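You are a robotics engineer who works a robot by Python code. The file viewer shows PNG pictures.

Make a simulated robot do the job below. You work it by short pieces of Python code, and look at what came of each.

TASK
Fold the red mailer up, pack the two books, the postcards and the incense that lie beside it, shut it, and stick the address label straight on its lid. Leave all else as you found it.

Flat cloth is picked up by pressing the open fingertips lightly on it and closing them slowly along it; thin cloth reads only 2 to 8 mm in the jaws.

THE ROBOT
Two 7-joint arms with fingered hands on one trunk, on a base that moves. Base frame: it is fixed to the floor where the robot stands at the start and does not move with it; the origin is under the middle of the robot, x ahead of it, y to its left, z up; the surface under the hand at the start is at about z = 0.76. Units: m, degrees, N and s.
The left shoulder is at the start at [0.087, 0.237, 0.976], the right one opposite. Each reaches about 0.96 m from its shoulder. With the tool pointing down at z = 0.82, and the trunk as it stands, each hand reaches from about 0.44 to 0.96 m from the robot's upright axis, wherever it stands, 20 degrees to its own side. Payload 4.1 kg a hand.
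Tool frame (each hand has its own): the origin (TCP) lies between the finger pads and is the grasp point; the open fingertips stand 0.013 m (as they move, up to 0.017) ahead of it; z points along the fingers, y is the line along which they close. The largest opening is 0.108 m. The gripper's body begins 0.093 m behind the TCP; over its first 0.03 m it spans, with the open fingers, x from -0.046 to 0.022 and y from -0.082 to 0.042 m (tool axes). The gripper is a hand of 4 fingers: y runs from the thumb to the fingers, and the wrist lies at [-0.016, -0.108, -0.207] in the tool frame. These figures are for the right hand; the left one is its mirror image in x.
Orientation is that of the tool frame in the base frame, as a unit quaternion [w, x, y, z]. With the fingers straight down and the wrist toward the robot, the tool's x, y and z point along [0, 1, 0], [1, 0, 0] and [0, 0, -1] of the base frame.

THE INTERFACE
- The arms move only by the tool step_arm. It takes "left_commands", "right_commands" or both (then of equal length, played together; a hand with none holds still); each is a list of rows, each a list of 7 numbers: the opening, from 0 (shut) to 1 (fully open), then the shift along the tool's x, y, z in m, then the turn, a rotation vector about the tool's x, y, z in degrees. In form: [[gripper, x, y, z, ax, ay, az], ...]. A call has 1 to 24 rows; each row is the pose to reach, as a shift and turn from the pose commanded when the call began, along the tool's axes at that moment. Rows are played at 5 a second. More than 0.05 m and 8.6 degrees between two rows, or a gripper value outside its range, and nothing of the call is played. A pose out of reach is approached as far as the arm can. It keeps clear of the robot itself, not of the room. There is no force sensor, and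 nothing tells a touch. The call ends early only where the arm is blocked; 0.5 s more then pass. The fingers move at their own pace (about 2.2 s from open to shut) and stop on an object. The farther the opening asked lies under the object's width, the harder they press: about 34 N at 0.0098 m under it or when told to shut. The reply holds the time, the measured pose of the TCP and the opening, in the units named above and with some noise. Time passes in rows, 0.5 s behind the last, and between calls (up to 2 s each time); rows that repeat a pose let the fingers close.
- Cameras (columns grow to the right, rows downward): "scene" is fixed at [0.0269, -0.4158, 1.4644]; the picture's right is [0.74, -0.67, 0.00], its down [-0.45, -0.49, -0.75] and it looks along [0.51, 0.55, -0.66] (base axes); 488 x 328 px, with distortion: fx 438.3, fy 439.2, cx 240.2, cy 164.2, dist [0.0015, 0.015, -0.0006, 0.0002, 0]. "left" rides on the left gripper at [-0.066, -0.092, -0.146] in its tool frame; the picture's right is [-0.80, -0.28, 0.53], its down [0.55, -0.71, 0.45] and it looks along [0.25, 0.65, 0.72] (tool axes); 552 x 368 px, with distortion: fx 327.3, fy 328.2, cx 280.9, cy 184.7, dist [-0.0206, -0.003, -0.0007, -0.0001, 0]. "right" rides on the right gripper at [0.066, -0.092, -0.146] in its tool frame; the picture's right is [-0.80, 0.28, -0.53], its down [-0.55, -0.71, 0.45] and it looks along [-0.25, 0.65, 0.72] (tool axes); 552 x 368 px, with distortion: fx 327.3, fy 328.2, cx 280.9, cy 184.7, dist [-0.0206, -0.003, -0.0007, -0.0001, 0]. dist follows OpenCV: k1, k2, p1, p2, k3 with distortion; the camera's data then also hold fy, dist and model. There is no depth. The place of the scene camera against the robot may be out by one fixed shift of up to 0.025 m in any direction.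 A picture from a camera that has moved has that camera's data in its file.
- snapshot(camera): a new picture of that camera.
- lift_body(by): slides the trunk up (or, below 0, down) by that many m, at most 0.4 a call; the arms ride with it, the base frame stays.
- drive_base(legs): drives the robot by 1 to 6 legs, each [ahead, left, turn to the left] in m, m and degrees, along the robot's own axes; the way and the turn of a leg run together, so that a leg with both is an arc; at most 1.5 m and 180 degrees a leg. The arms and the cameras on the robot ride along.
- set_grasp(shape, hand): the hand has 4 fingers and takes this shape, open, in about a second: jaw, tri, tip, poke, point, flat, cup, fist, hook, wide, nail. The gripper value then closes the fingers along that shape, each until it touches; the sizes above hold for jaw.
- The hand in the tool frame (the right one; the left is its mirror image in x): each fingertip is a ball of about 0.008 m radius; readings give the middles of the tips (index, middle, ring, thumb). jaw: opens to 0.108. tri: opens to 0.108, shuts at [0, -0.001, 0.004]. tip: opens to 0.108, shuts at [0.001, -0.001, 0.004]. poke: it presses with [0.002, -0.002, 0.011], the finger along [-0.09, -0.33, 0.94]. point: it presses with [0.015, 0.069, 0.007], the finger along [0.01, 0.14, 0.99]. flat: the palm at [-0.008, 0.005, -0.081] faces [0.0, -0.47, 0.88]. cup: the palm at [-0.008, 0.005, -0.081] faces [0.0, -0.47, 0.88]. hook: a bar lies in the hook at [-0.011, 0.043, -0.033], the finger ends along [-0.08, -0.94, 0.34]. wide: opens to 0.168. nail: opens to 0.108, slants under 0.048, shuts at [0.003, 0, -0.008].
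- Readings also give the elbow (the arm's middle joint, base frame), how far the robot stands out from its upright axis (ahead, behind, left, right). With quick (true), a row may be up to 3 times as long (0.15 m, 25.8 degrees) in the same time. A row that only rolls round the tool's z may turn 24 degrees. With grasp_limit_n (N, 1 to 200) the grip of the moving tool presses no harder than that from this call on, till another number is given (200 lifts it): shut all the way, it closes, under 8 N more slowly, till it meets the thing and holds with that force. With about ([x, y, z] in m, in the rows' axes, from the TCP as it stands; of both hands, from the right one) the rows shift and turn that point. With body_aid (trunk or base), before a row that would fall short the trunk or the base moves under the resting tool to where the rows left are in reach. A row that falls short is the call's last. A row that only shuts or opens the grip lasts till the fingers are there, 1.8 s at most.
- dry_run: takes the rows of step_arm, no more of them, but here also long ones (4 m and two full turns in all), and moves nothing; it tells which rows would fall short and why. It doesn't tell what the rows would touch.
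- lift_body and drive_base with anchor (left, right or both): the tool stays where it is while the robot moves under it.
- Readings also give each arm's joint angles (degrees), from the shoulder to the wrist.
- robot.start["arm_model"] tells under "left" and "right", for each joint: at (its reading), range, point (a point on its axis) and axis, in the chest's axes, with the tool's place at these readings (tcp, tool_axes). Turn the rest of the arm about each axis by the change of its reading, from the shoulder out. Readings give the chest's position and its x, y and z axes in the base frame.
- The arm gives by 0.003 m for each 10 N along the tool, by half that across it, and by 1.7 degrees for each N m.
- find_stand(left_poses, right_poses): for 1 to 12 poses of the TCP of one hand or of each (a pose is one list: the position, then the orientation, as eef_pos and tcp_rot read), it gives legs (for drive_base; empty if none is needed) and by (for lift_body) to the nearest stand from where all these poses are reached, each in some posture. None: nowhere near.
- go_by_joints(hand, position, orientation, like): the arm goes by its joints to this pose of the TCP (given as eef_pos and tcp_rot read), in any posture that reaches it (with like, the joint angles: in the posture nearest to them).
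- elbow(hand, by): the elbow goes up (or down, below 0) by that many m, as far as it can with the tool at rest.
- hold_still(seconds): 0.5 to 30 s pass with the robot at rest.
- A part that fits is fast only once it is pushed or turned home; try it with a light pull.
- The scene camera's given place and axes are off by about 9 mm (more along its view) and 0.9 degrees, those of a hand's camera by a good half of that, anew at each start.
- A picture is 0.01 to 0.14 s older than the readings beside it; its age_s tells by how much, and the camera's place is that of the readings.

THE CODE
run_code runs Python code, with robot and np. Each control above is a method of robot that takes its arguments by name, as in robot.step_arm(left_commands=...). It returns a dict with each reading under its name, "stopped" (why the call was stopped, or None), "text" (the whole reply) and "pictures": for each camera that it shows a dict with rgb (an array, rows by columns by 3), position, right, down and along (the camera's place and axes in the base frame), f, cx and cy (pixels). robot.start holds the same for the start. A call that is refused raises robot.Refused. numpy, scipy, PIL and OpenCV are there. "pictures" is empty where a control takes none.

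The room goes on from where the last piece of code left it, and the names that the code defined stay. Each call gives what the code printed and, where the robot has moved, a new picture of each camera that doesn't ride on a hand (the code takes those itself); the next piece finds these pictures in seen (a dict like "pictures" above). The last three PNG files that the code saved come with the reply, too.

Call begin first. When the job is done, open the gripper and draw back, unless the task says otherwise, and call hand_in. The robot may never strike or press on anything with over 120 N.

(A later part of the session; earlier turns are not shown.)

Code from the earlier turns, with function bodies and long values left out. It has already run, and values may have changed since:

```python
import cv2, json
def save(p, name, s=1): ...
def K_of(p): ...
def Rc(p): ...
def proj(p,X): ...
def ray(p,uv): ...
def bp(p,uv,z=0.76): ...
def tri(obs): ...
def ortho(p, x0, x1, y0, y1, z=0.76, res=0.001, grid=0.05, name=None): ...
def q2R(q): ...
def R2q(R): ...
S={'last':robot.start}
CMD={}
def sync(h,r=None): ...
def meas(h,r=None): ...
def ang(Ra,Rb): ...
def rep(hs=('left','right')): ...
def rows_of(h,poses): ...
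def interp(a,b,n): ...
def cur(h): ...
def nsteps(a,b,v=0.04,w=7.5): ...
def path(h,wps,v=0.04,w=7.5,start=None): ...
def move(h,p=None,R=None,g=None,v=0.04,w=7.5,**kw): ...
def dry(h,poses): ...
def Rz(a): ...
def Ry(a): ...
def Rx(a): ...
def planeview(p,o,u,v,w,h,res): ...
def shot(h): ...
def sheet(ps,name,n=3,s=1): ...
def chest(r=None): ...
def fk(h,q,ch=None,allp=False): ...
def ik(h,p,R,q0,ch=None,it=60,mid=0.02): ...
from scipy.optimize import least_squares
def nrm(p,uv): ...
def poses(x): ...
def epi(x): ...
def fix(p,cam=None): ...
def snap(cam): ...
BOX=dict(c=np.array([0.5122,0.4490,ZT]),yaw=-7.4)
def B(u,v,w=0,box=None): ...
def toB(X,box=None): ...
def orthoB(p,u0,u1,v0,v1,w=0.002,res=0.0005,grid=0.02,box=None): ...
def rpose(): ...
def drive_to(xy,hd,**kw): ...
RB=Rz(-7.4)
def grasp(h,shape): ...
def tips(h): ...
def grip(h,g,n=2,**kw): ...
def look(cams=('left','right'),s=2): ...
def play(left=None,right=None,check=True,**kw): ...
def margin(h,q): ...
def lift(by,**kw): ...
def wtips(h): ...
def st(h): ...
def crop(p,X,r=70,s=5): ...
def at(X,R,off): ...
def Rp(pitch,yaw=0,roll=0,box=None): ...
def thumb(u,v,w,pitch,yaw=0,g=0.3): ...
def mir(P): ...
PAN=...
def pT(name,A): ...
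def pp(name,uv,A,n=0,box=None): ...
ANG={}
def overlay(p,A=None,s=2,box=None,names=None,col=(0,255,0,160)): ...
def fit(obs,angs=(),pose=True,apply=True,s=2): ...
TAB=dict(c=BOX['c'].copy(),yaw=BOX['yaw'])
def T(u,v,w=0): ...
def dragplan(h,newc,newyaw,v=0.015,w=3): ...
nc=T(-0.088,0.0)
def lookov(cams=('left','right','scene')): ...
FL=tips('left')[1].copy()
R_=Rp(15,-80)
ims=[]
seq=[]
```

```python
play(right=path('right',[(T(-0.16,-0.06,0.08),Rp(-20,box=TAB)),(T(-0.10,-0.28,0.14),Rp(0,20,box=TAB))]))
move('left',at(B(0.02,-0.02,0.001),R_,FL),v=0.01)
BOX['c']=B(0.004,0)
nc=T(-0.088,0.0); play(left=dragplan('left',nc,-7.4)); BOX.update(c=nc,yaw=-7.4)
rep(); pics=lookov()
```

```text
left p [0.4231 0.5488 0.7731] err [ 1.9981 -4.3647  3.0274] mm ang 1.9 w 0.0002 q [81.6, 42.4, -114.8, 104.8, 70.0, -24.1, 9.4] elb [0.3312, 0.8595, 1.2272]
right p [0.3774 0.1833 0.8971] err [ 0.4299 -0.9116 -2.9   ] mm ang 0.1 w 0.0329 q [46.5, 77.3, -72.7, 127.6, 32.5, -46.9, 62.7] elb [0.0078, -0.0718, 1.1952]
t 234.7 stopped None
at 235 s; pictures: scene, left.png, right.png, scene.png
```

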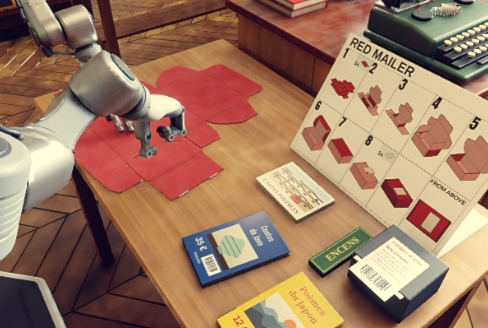

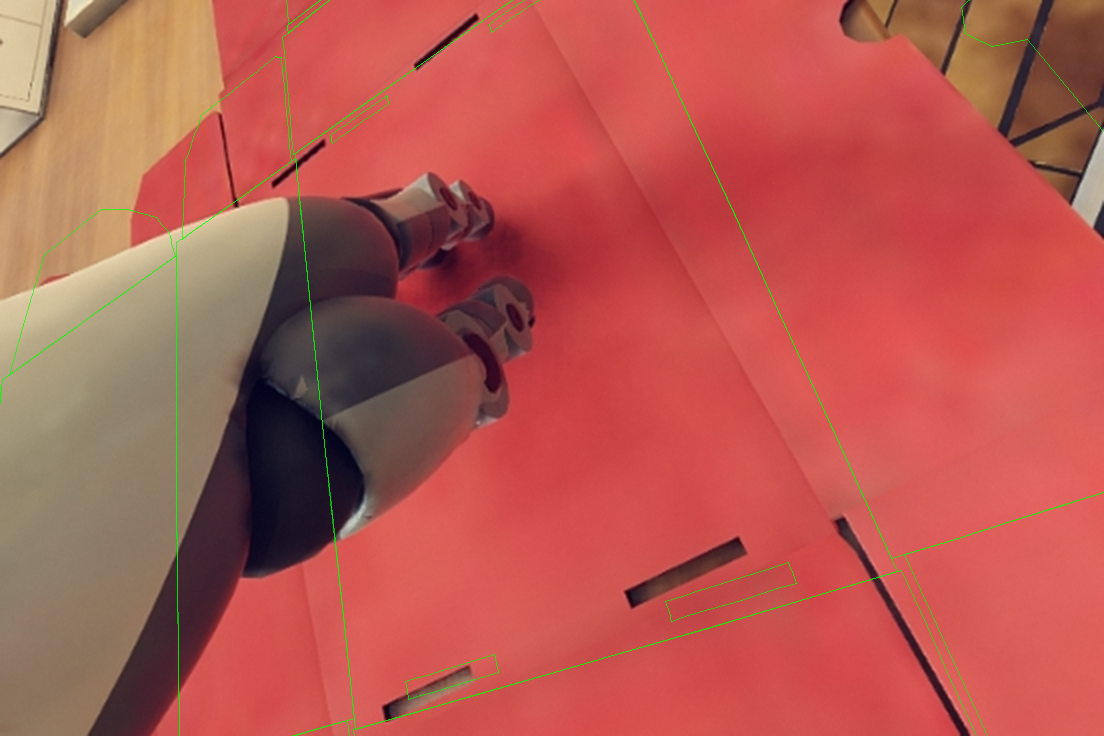

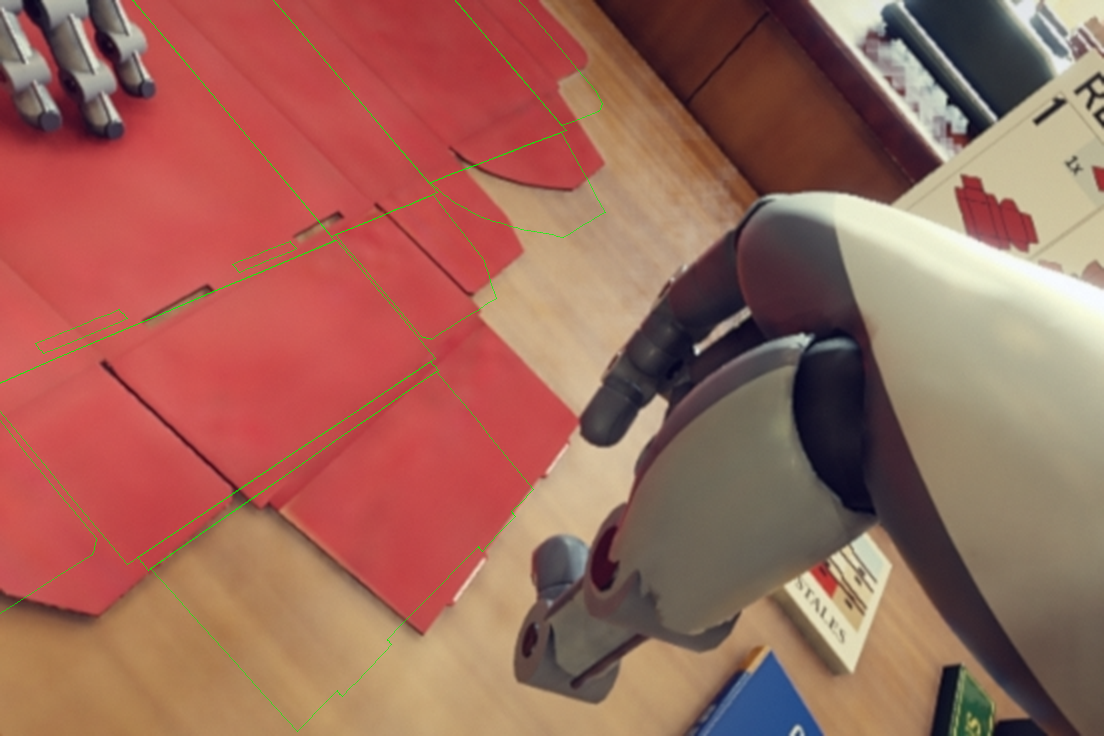

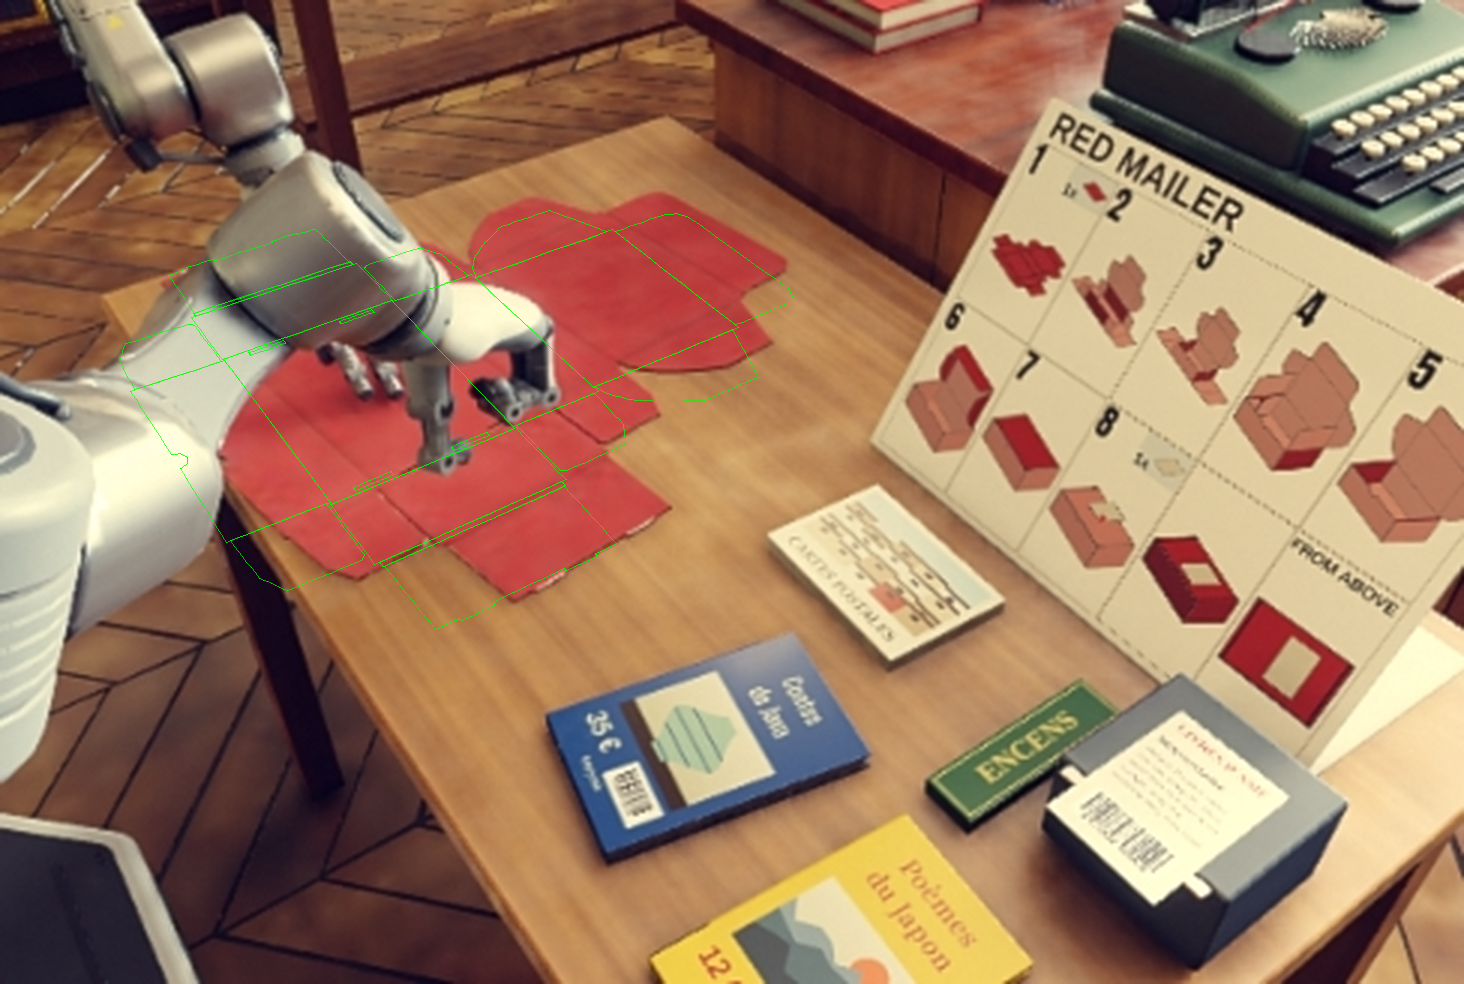

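```python
pl,pr,ps=pics['left'],pics['right'],pics['scene']
fit([(pl,'base',(-60,114.5),(743,545)),(pl,'base',(-27,114.5),(629,599)),(pl,'base',(-84,118),(838,519)),(pl,'base',(60,114.5),(385,714)),(pl,'base',(-60,-114.5),(477,17)),(pl,'base',(60,-114.5),(272,186)),
     (pl,'F',(-165,11),(893,36)),(pr,'base',(-84,-118),(103,363)),(pr,'base',(84,-118),(376,204)),
     (pr,'IR',(-76,-291),(423,633)),(ps,'IR',(-76,-291),(516,602)),(ps,'IR',(76,-291),(671,510))])
print(toB(BOX['c'],TAB), toB(pp('F',[(-165,118),(-165,0),(-165,-118)],ANG),TAB)); print(wtips('left'))
```

```text
box [0.4479 0.4555 0.76  ] yaw -0.47 {} res [2.  0.4 2.2 0.8 2.3 2.3 2.3 1.8 1.  0.3 0.4 1. ]
[-0.0646 -0.0019  0.    ] [[-0.2426  0.0954  0.0037]
 [-0.2284 -0.0218  0.0037]
 [-0.2141 -0.1389  0.0037]]
[[-0.0319 -0.0141  0.0151]
 [-0.009  -0.0231  0.008 ]
 [ 0.0161 -0.0131  0.014 ]
 [-0.0359  0.0342  0.0317]]
at 235 s; pictures: none, as the robot has not moved
```

```python
move('left',CMD['left']['p']+[0,0,0.03],v=0.015)
drive_to(T(-0.76,0.0),-7.5)
RH=Rp(15,-80)
move('left',at(B(0.045,-0.03,0.035),RH,FL),RH); move('left',at(B(0.045,-0.03,0.002),RH,FL),v=0.01)
nc=T(-0.100,0.0); play(left=dragplan('left',nc,-6.0,v=0.01)); BOX.update(c=nc,yaw=-6.0)
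move('right',T(-0.24,-0.18,0.10),Rp(-10,10,box=TAB))
rep(); pics=lookov()
```

```text
base [-0.2426  0.5476 -7.6   ] None
left p [0.4331 0.5411 0.7747] err [-1.6308 -0.5124  3.6274] mm ang 1.2 w 0.0002 q [80.4, 35.0, -107.1, 84.0, 98.1, -30.4, -19.3] elb [0.256, 0.8163, 1.2167]
right p [0.2506 0.302  0.8635] err [-0.4157  0.5899  3.5   ] mm ang 0.2 w 0.0329 q [32.0, 58.6, -73.2, 134.3, -3.0, -71.7, 82.9] elb [-0.0643, -0.0204, 1.0708]
t 243.0 stopped None
at 243 s; pictures: scene, left.png, right.png, scene.png
```

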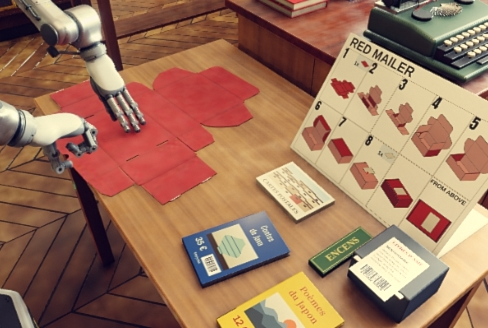

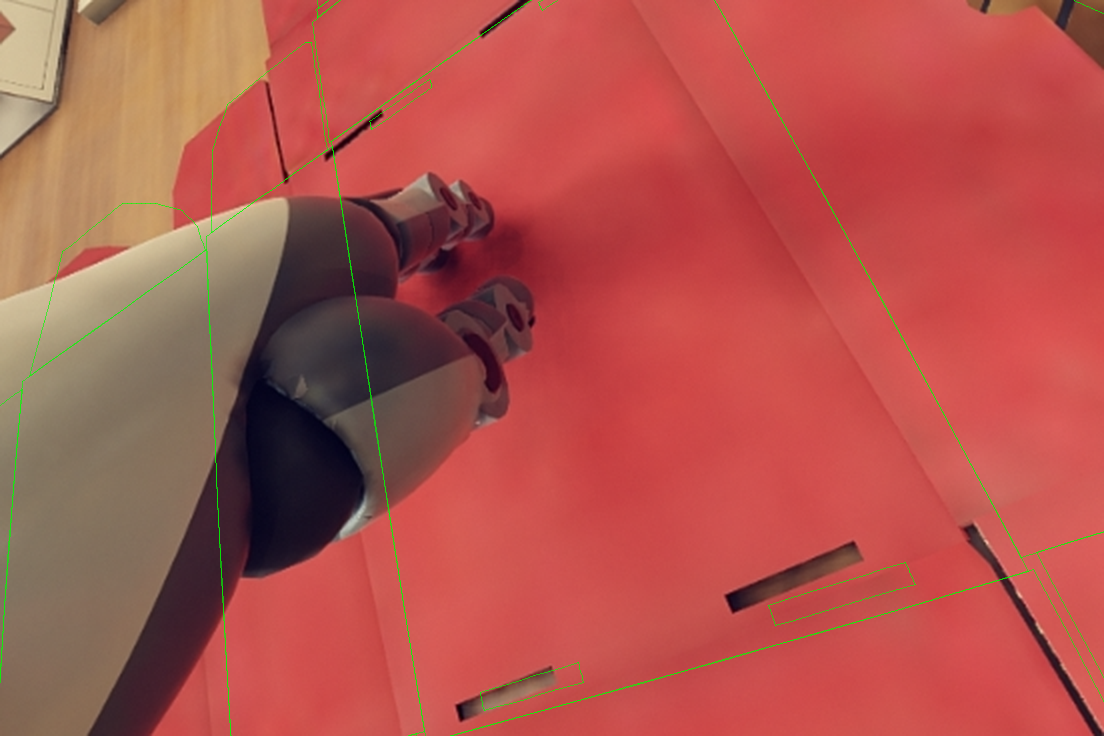

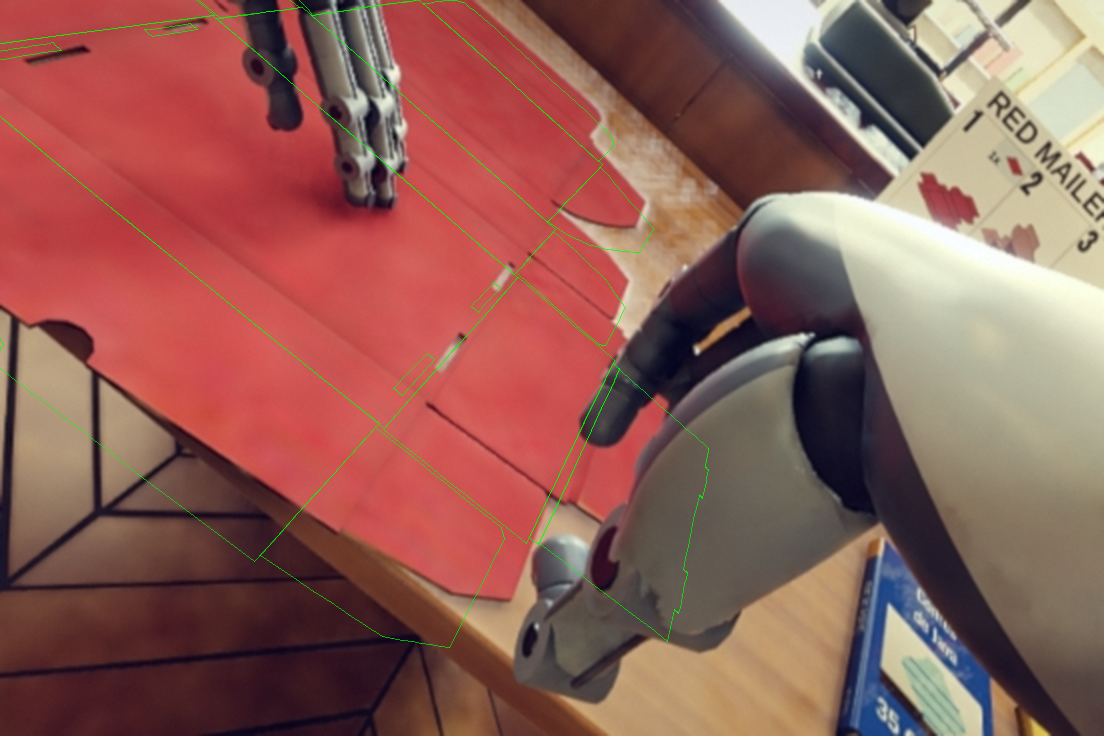

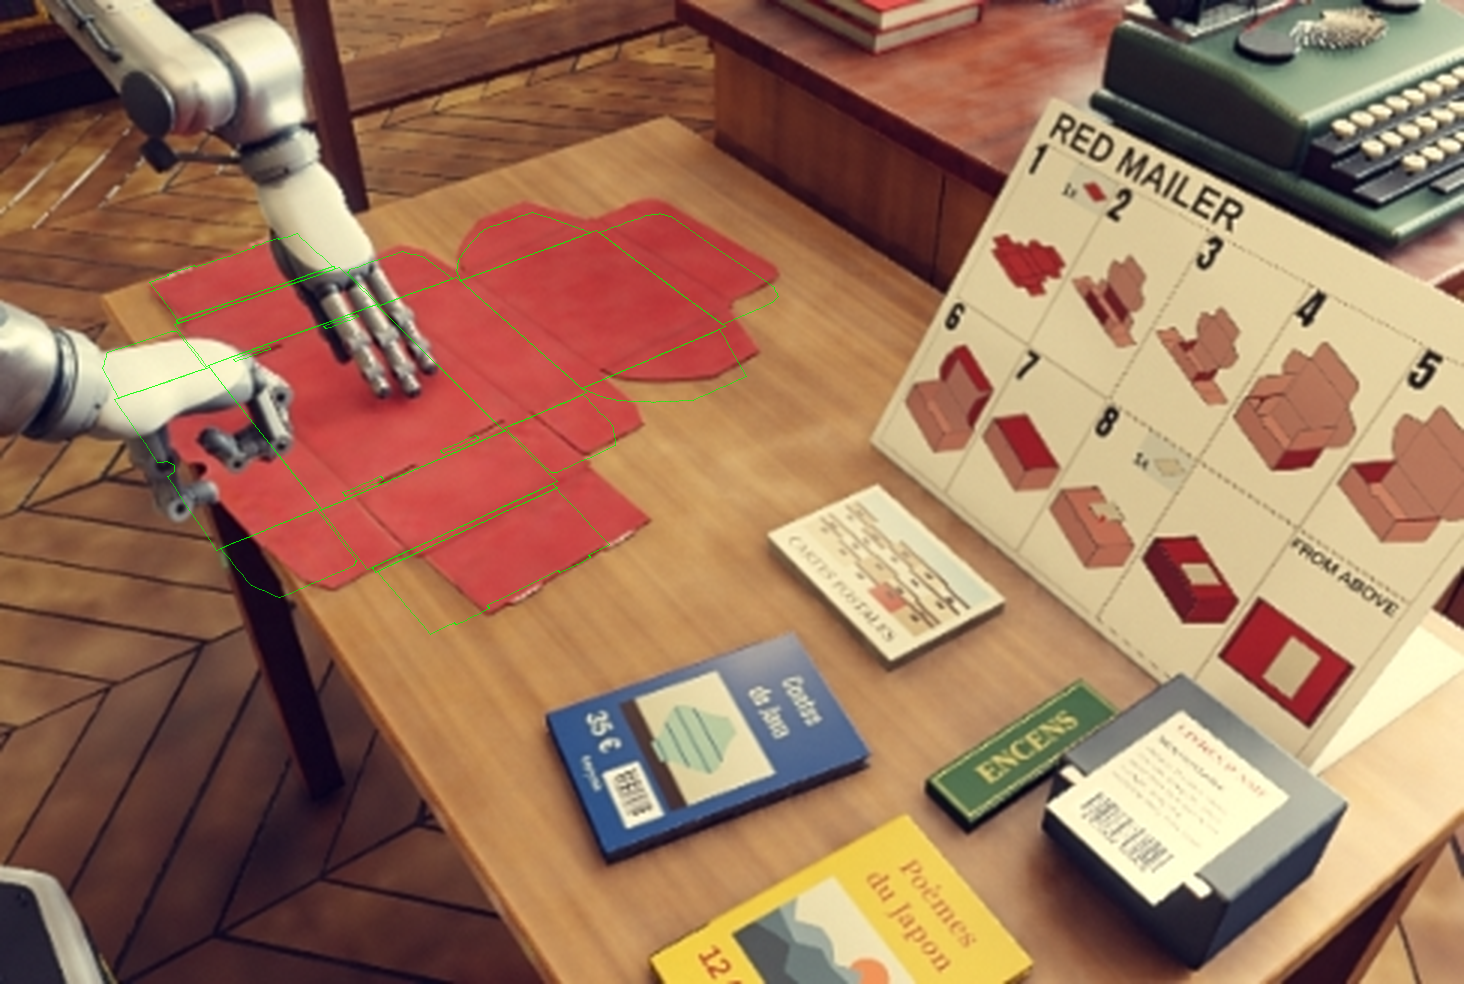

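```python
from scipy.ndimage import map_coordinates, gaussian_filter
def redness(p):
    im=p['rgb'].astype(float)+4; return (im[...,0]-im[...,1])/(im[...,0]+im[...,1])
def model_mask(p,A,box,s=1):
    m=np.zeros(p['rgb'].shape[:2],np.uint8)
    for name,v in PAN.items():
        P_=np.array(v[3]+v[3][:1],float); P_=np.vstack([np.linspace(a,b,6) for a,b in zip(P_[:-1],P_[1:])])
        uv=proj(p,pp(name,P_,A,box=box)); uv=uv[uv[:,0]>-5000]
        if len(uv)>2: cv2.fillPoly(m,[np.round(uv*16).astype(np.int32)],1,shift=4)
    return m
SAMP=[]
for name,v in PAN.items():
    P_=np.array(v[3],float)
    area=np.sum(P_[:,0]*np.roll(P_[:,1],-1)-np.roll(P_[:,0],-1)*P_[:,1])
    for a,b in zip(P_,np.roll(P_,-1,0)):
        L_=np.linalg.norm(b-a)
        if L_<12: continue
        t=(b-a)/L_; nout=np.array([t[1],-t[0]])*np.sign(area)
        for s_ in np.linspace(0,L_,max(2,int(L_/10))+2)[1:-1]: SAMP.append((name,a+t*s_,t,nout))
SN={n:[s for s in SAMP if s[0]==n] for n in PAN}
def autofit(ps_,angs=(),pose=True,names=None,ranges=(14,8,4,3),apply=True,verbose=True):
    x=np.r_[0,0,0,[ANG.get(k,0) for k in angs]].astype(float); x0=x.copy(); b0=dict(BOX)
    def unpack(x):
        b=dict(c=b0['c']+np.r_[x[:2]/1000,0]*pose,yaw=b0['yaw']+x[2]*pose); A=dict(ANG)
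        for i,k in enumerate(angs): A[k]=x[3+i]
        return b,A
    reds=[gaussian_filter(redness(p),0.6) for p in ps_]
    for rg in ranges:
        b,A=unpack(x); obs=[]
        for p,rd in zip(ps_,reds):
            mm=model_mask(p,A,b); H,W=mm.shape
            for n in (names or PAN):
                if not SN[n]: continue
                q=np.array([s[1] for s in SN[n]]); t=np.array([s[2] for s in SN[n]]); no=np.array([s[3] for s in SN[n]])
                uv=proj(p,pp(n,q,A,box=b)); tt=proj(p,pp(n,q+t,A,box=b))-uv; nn=proj(p,pp(n,q+no,A,box=b))-uv
                N=np.c_[tt[:,1],-tt[:,0]]; N/=np.linalg.norm(N,axis=1,keepdims=True)+1e-9; N*=np.sign((N*nn).sum(1))[:,None]
                keep=[];tg=[]
                for i in range(len(q)):
                    if not(5<uv[i,0]<W-6 and 5<uv[i,1]<H-6): continue
                    o=uv[i]+N[i]*4
                    if mm[int(round(o[1])),int(round(o[0]))]: continue
                    d=np.arange(-rg-3,rg+3.01,0.5); pr_=map_coordinates(rd,[uv[i,1]+N[i,1]*d,uv[i,0]+N[i,0]*d],order=1,mode='nearest')
                    gr=pr_[:-4]-pr_[4:]; dd=d[2:-2]; ok=np.abs(dd)<=rg
                    k=np.argmax(np.where(ok,gr,-1))
                    if gr[k]<0.06 or k<3 or k+7>=len(pr_): continue
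                    if pr_[max(k-2,0)]<0.30 or not(0.04<pr_[k+6]<0.33): continue
                    keep.append(i); tg.append(uv[i]+N[i]*dd[k])
                if keep: obs.append((p,n,q[keep],N[keep],np.array(tg)))
        def f(x):
            b,A=unpack(x); return np.concatenate([((proj(p,pp(n,q,A,box=b))-tg)*N).sum(1) for p,n,q,N,tg in obs]+[(x-x0)*0.02])
        x=least_squares(f,x,loss='cauchy',f_scale=max(0.7,rg/4)).x
    b,A=unpack(x); r=f(x)
    if verbose: print('autofit T',(toB(b['c'],TAB)*1000).round(1),'yaw %.2f'%b['yaw'],{k:round(float(A[k]),1) for k in angs},'n',len(r),'med %.2f'%np.median(np.abs(r)))
    if apply: BOX.update(b); ANG.update(A)
autofit([pics['scene']],ranges=(20,14,8,4,3)); autofit(list(pics.values()),ranges=(6,3))
nc=BOX['c']+RB@np.array([-0.03,0,0]); play(left=dragplan('left',nc,BOX['yaw']-2,v=0.01)); BOX['c']=BOX['c']+RB@np.array([-0.015,0,0])
pics={c:snap(c) for c in ('left','right','scene')}
autofit([pics['scene']],ranges=(14,8,4,3)); autofit(list(pics.values()),ranges=(6,3))
pics=lookov(); print(toB(pp('F',[(-165,118),(-165,0),(-165,-118)],ANG),TAB)); print(wtips('left'))
```

```text
autofit T [-81.6  -1.9   0. ] yaw -1.43 {} n 168 med 0.50
autofit T [-82.8  -3.3   0. ] yaw -1.32 {} n 267 med 0.51
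autofit T [-95.4  -0.5   0. ] yaw -2.53 {} n 160 med 0.48
autofit T [-95.5  -1.8   0. ] yaw -2.46 {} n 256 med 0.48
[[-0.27    0.1015  0.0037]
 [-0.2598 -0.016   0.0037]
 [-0.2497 -0.1336  0.0037]]
[[-0.0172 -0.0225  0.0152]
 [ 0.0111 -0.0296  0.0079]
 [ 0.0308 -0.0205  0.0147]
 [-0.0224  0.0255  0.0321]]
at 244 s; pictures: scene, left.png, right.png, scene.png
```

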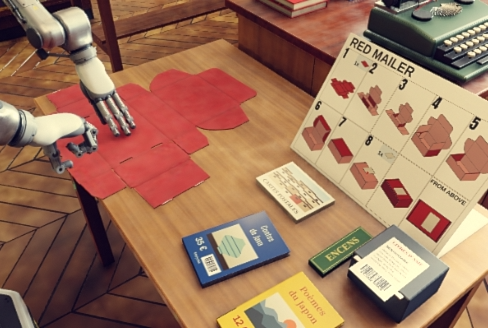

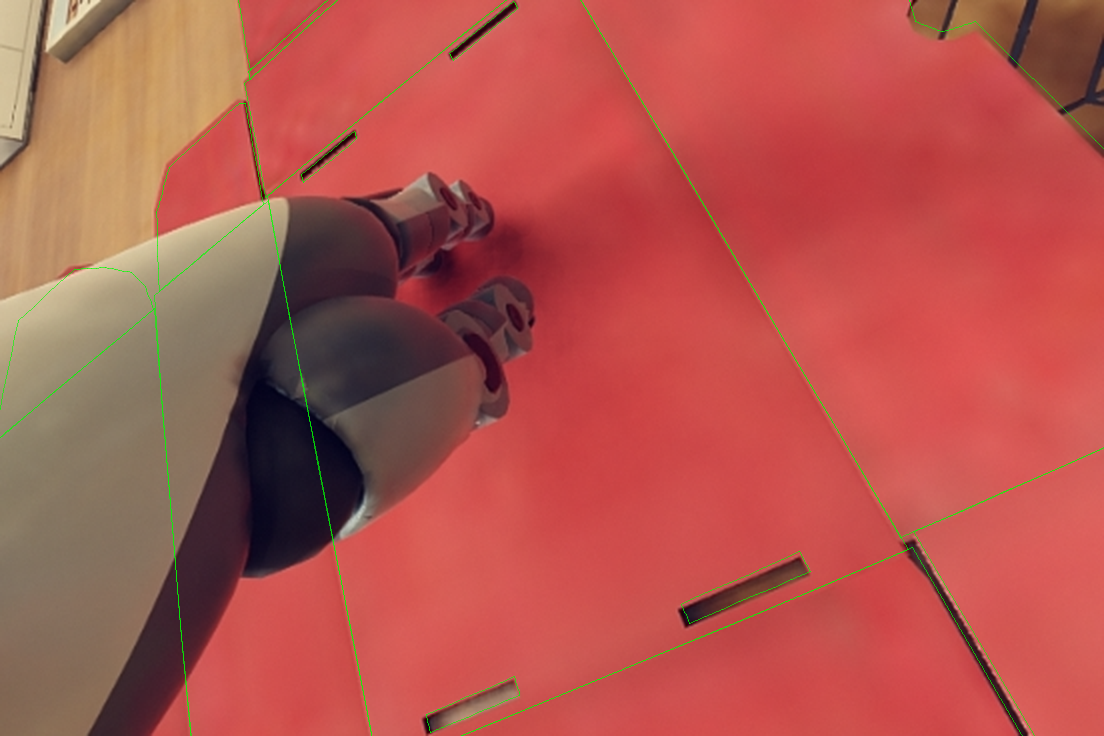

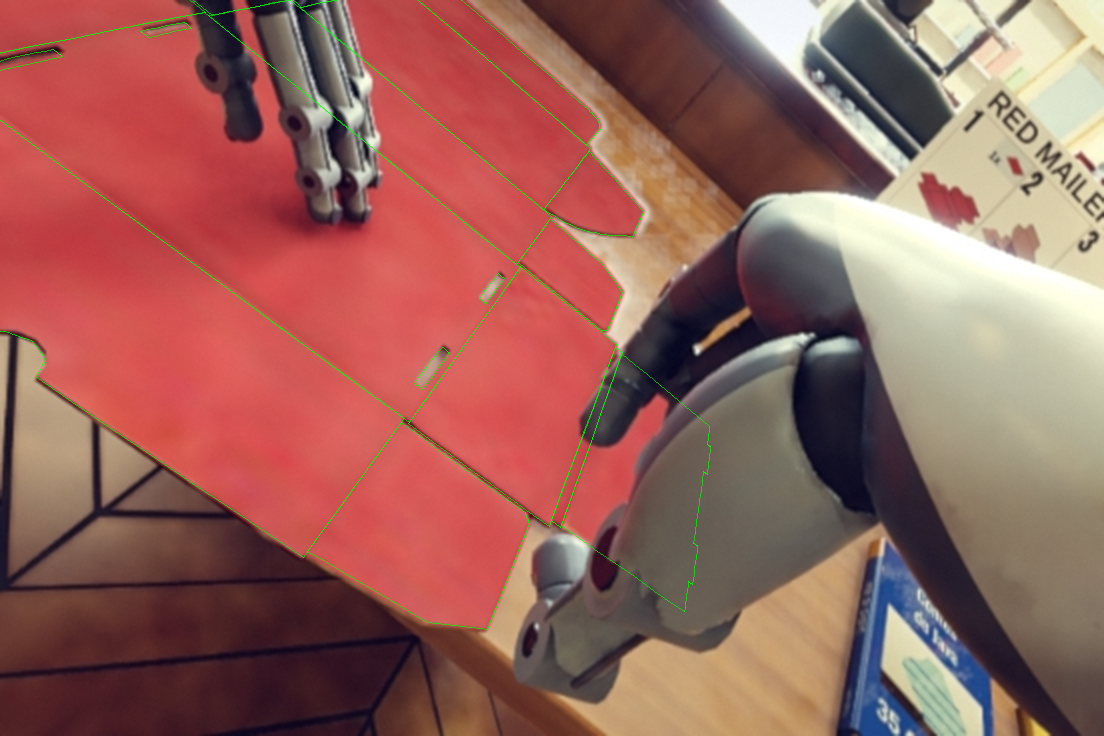

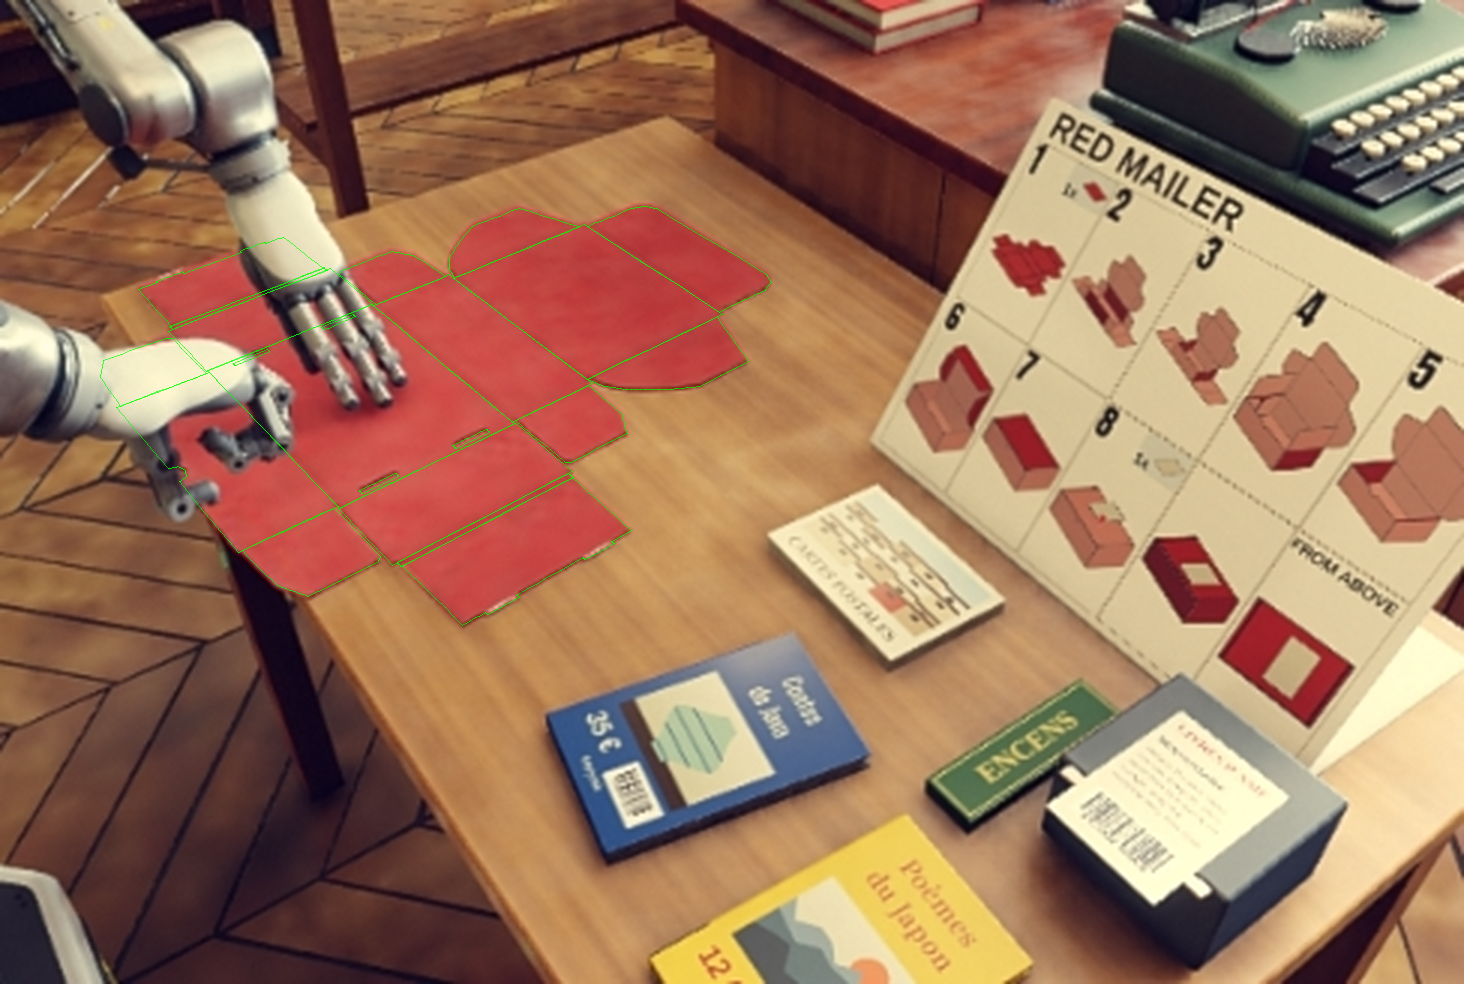

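```python
RH=Rp(15,-85)
move('left',CMD['left']['p']+[0,0,0.025],v=0.015); move('left',at(B(0.048,0.0,0.03),RH,FL),RH); move('left',at(B(0.048,0.0,0.001),RH,FL),v=0.01)
def fwall(th,r=0.070,v=-0.055,pitch=None):
    t=np.radians(th); u=-0.082-r*np.cos(t)-0.009*np.sin(t); w=0.001+r*np.sin(t)-0.009*np.cos(t)
    return thumb(u,v,w,np.interp(th,[0,45,100],[-35,-30,-5]) if pitch is None else pitch)
play(right=path('right',[thumb(-0.20,-0.055,0.04,-35),thumb(-0.20,-0.055,-0.013,-35)],v=0.02))
play(right=path('right',[fwall(-4)],v=0.012)); st('right'); rep(['right'])
p0=snap('right')
play(right=[fwall(t) for t in range(0,46,5)]); st('right')
ANG['F']=45
pics=lookov(); save(p0,'a.png',1.5)
```

```text
right cmd [-126.3  -55.3   -7.1] meas [-124.3  -54.5   -4.8] ang 0.2 idx [-109.3  -53.8   15.5] th [-150.   -54.7  -11.7] w 0.0329
right p [0.2908 0.4104 0.7552] err [2.0621 0.731  2.3311] mm ang 0.2 w 0.0329 q [22.9, 32.7, -80.0, 99.9, -49.8, -69.1, 103.2] elb [-0.0693, 0.1088, 0.9358]
t 251.1 stopped None
right cmd [-112.5  -55.3   47.7] meas [-112.9  -54.1   50.9] ang 0.2 idx [-96.2 -53.5  69.8] th [-139.   -54.7   44.7] w 0.0331
at 254 s; pictures: scene, right.png, scene.png, a.png
```

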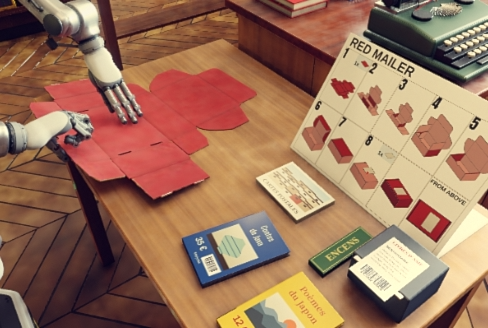

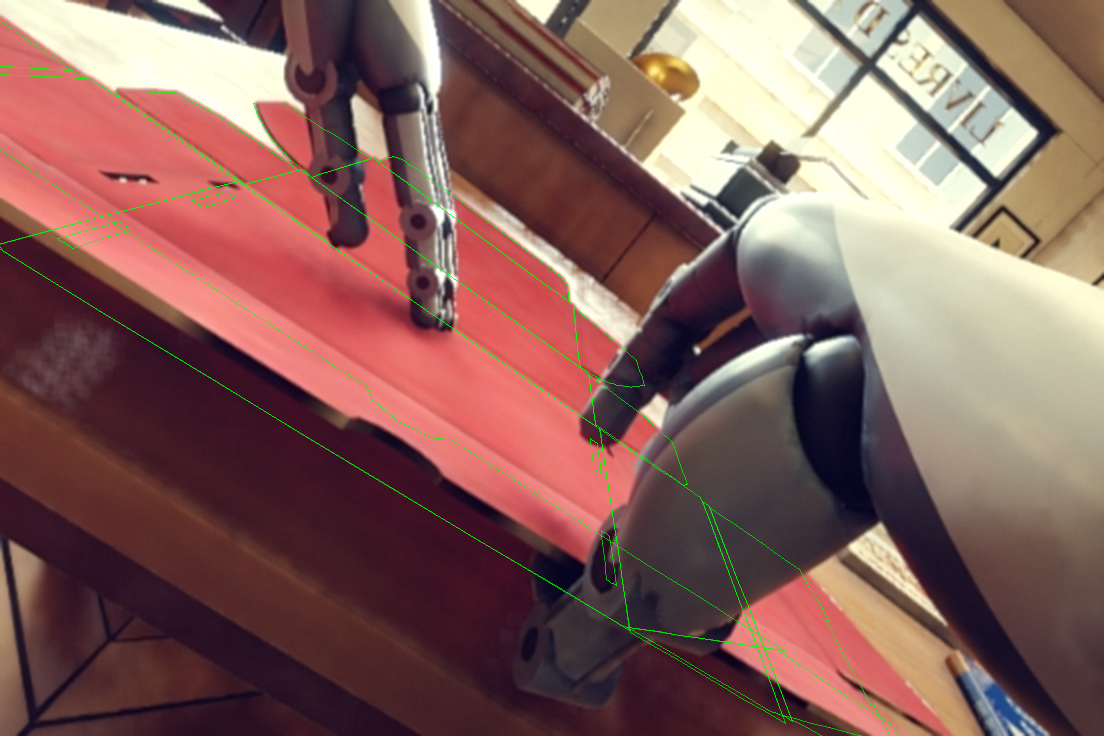

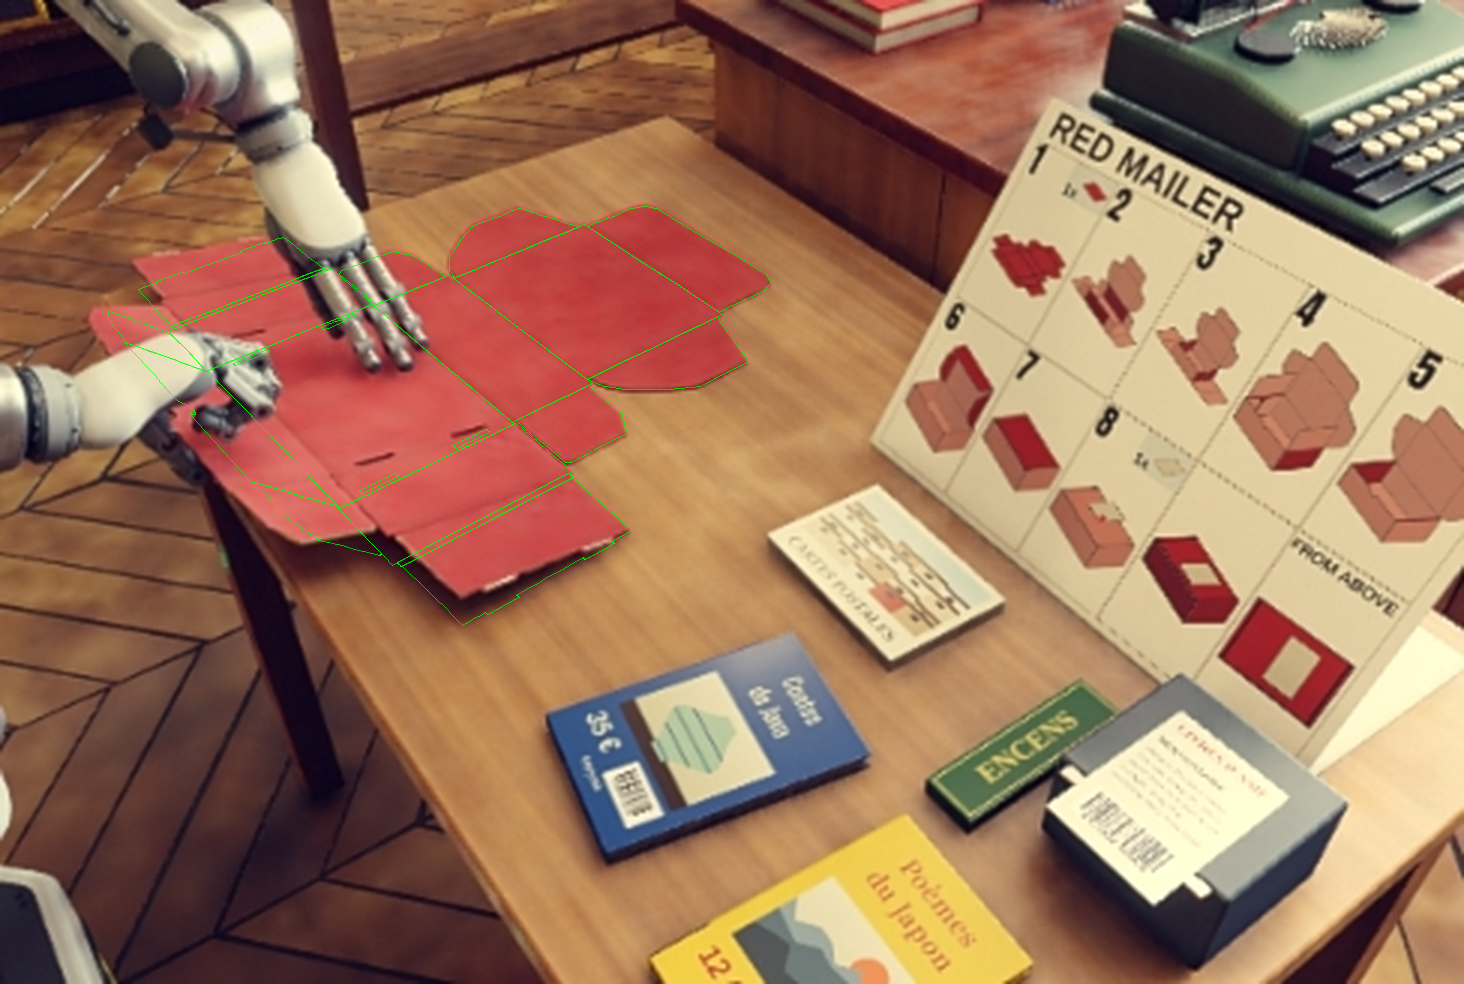

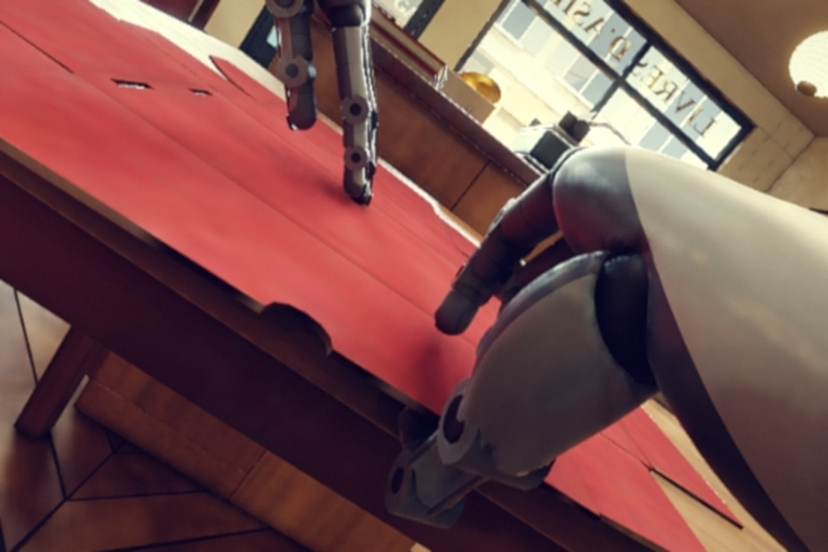

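```python
play(right=[fwall(t) for t in list(range(40,-6,-5))])
def hold(u,v,w=0.0,yaw=-85,pitch=15,h='left',up=0.03):
    RH=Rp(pitch,yaw); off=FL if h=='left' else FL*[-1,1,1]
    c=cur(h); now=toB(c[0]+c[1]@off)
    if now[2]<up-0.002: move(h,c[0]+[0,0,up-now[2]],v=0.015)
    move(h,at(B(u,v,up),RH,off),RH); move(h,at(B(u,v,w),RH,off),v=0.012)
hold(-0.02,0.02,-0.003)
pics={c:snap(c) for c in ('left','right','scene')}
ANG['F']=3; autofit(list(pics.values()),angs=['F'],ranges=(8,5,3))
play(right=[fwall(t) for t in range(0,61,5)]); st('right'); print(wtips('left')*1000, ang(meas('left')[1],CMD['left']['R']))
ANG['F']=60
pics=lookov()
```

```text
autofit T [-96.7  -1.4   0. ] yaw -2.72 {'F': 2.1} n 302 med 0.62
right cmd [-99.2 -55.3  57.6] meas [-98.8 -54.   58.1] ang 0.6 idx [-80.2 -53.4  75.1] th [-124.9  -53.6   56.1] w 0.033
[[-46.9139  22.7636  15.0214]
 [-20.3378  14.2562   9.3096]
 [  1.0895  24.858   14.5567]
 [-52.2313  71.0715  31.018 ]] 2.533530559159225
at 262 s; pictures: scene, left.png, right.png, scene.png
```

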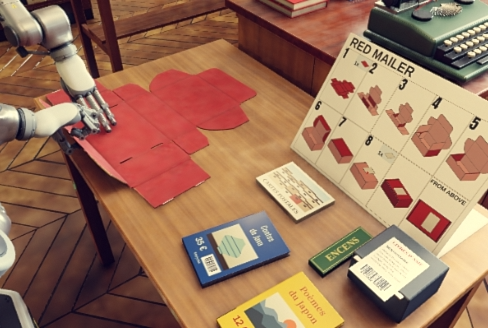

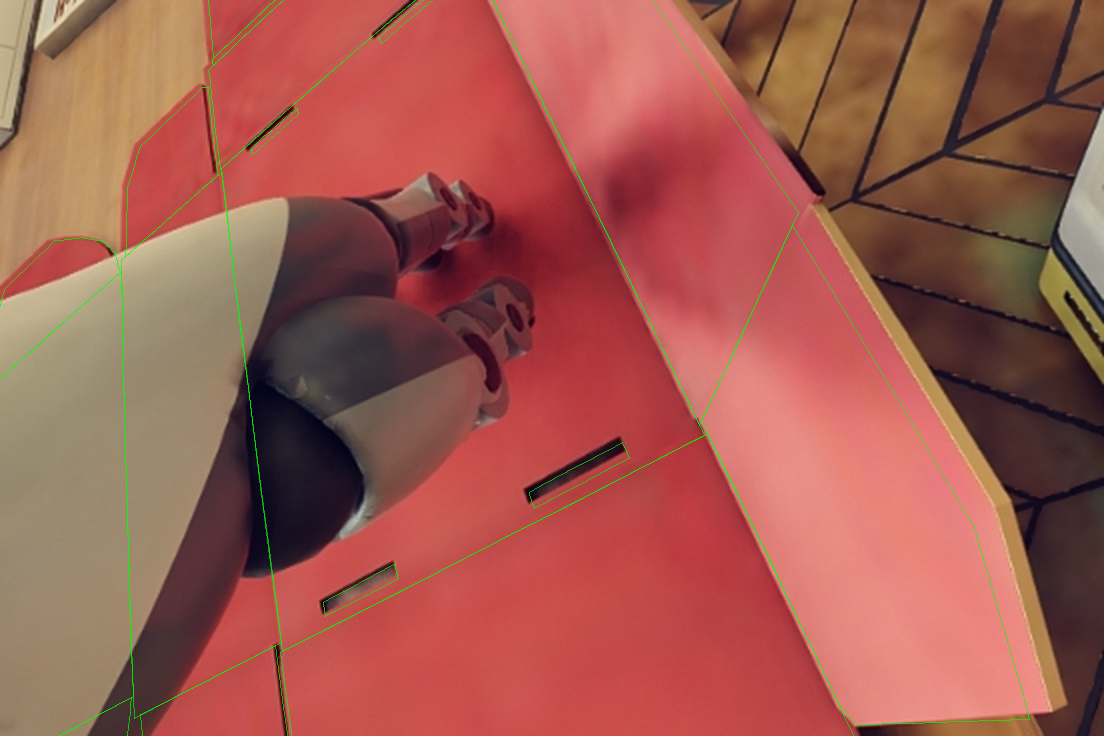

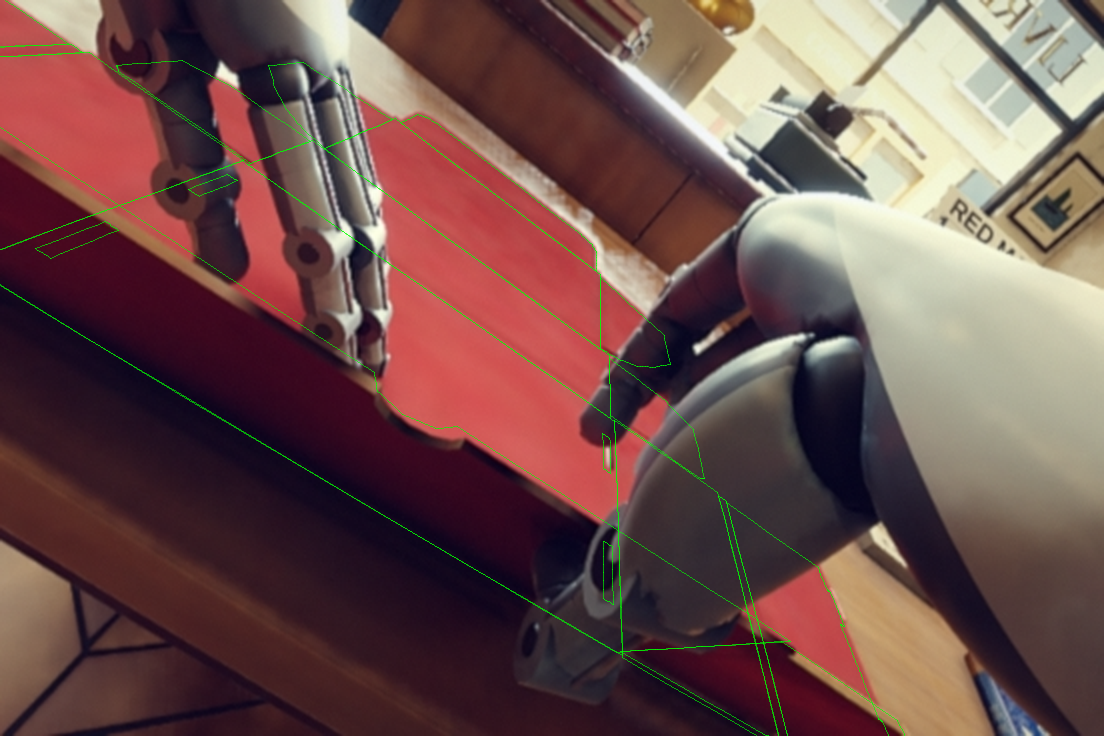

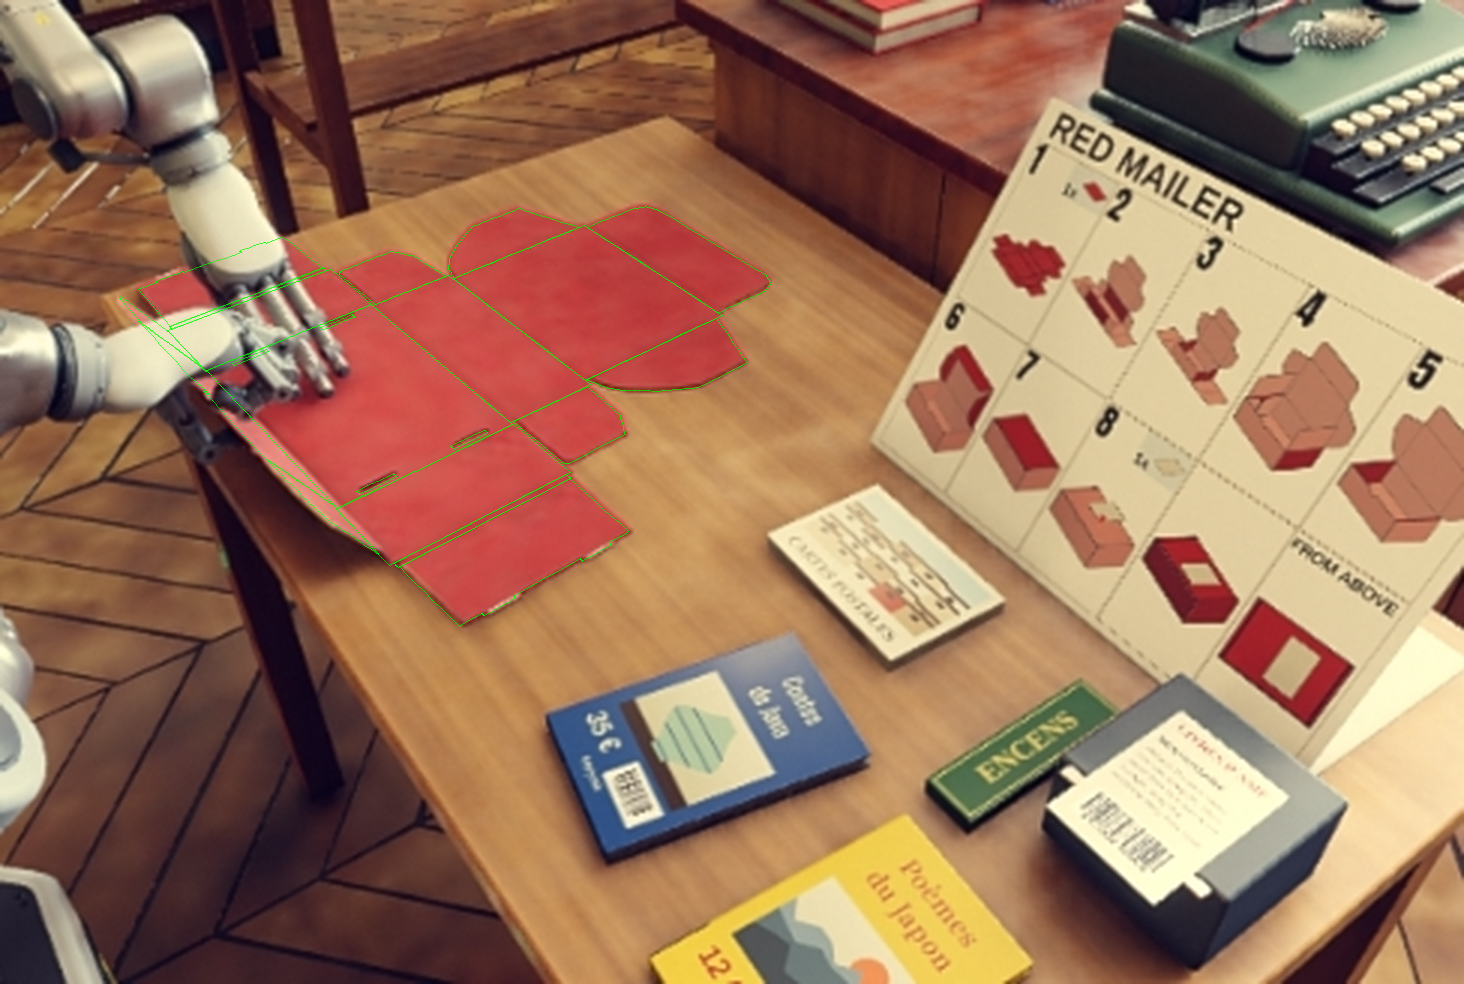

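```python
play(right=[fwall(t) for t in range(65,96,5)]); st('right')
ANG['F']=90; p1=snap('left'); ps1=snap('scene')
play(right=[fwall(t,r=0.072) for t in range(88,9,-8)]); play(right=path('right',[thumb(-0.21,-0.055,0.02,-30),thumb(-0.22,-0.08,0.10,-10)],v=0.025))
pics={c:snap(c) for c in ('left','right','scene')}
sheet([overlay(p1,s=1.5),overlay(ps1,s=1.7),pics['left'],pics['right']],'a.png',2); save(pics['scene'],'scene.png',3)
```

```text
right cmd [-60.1 -55.3  65. ] meas [-59.8 -52.9  67.3] ang 0.3 idx [-37.2 -52.2  78.4] th [-84.9 -52.6  73.6] w 0.0322
at 270 s; pictures: scene, a.png, scene.png
```

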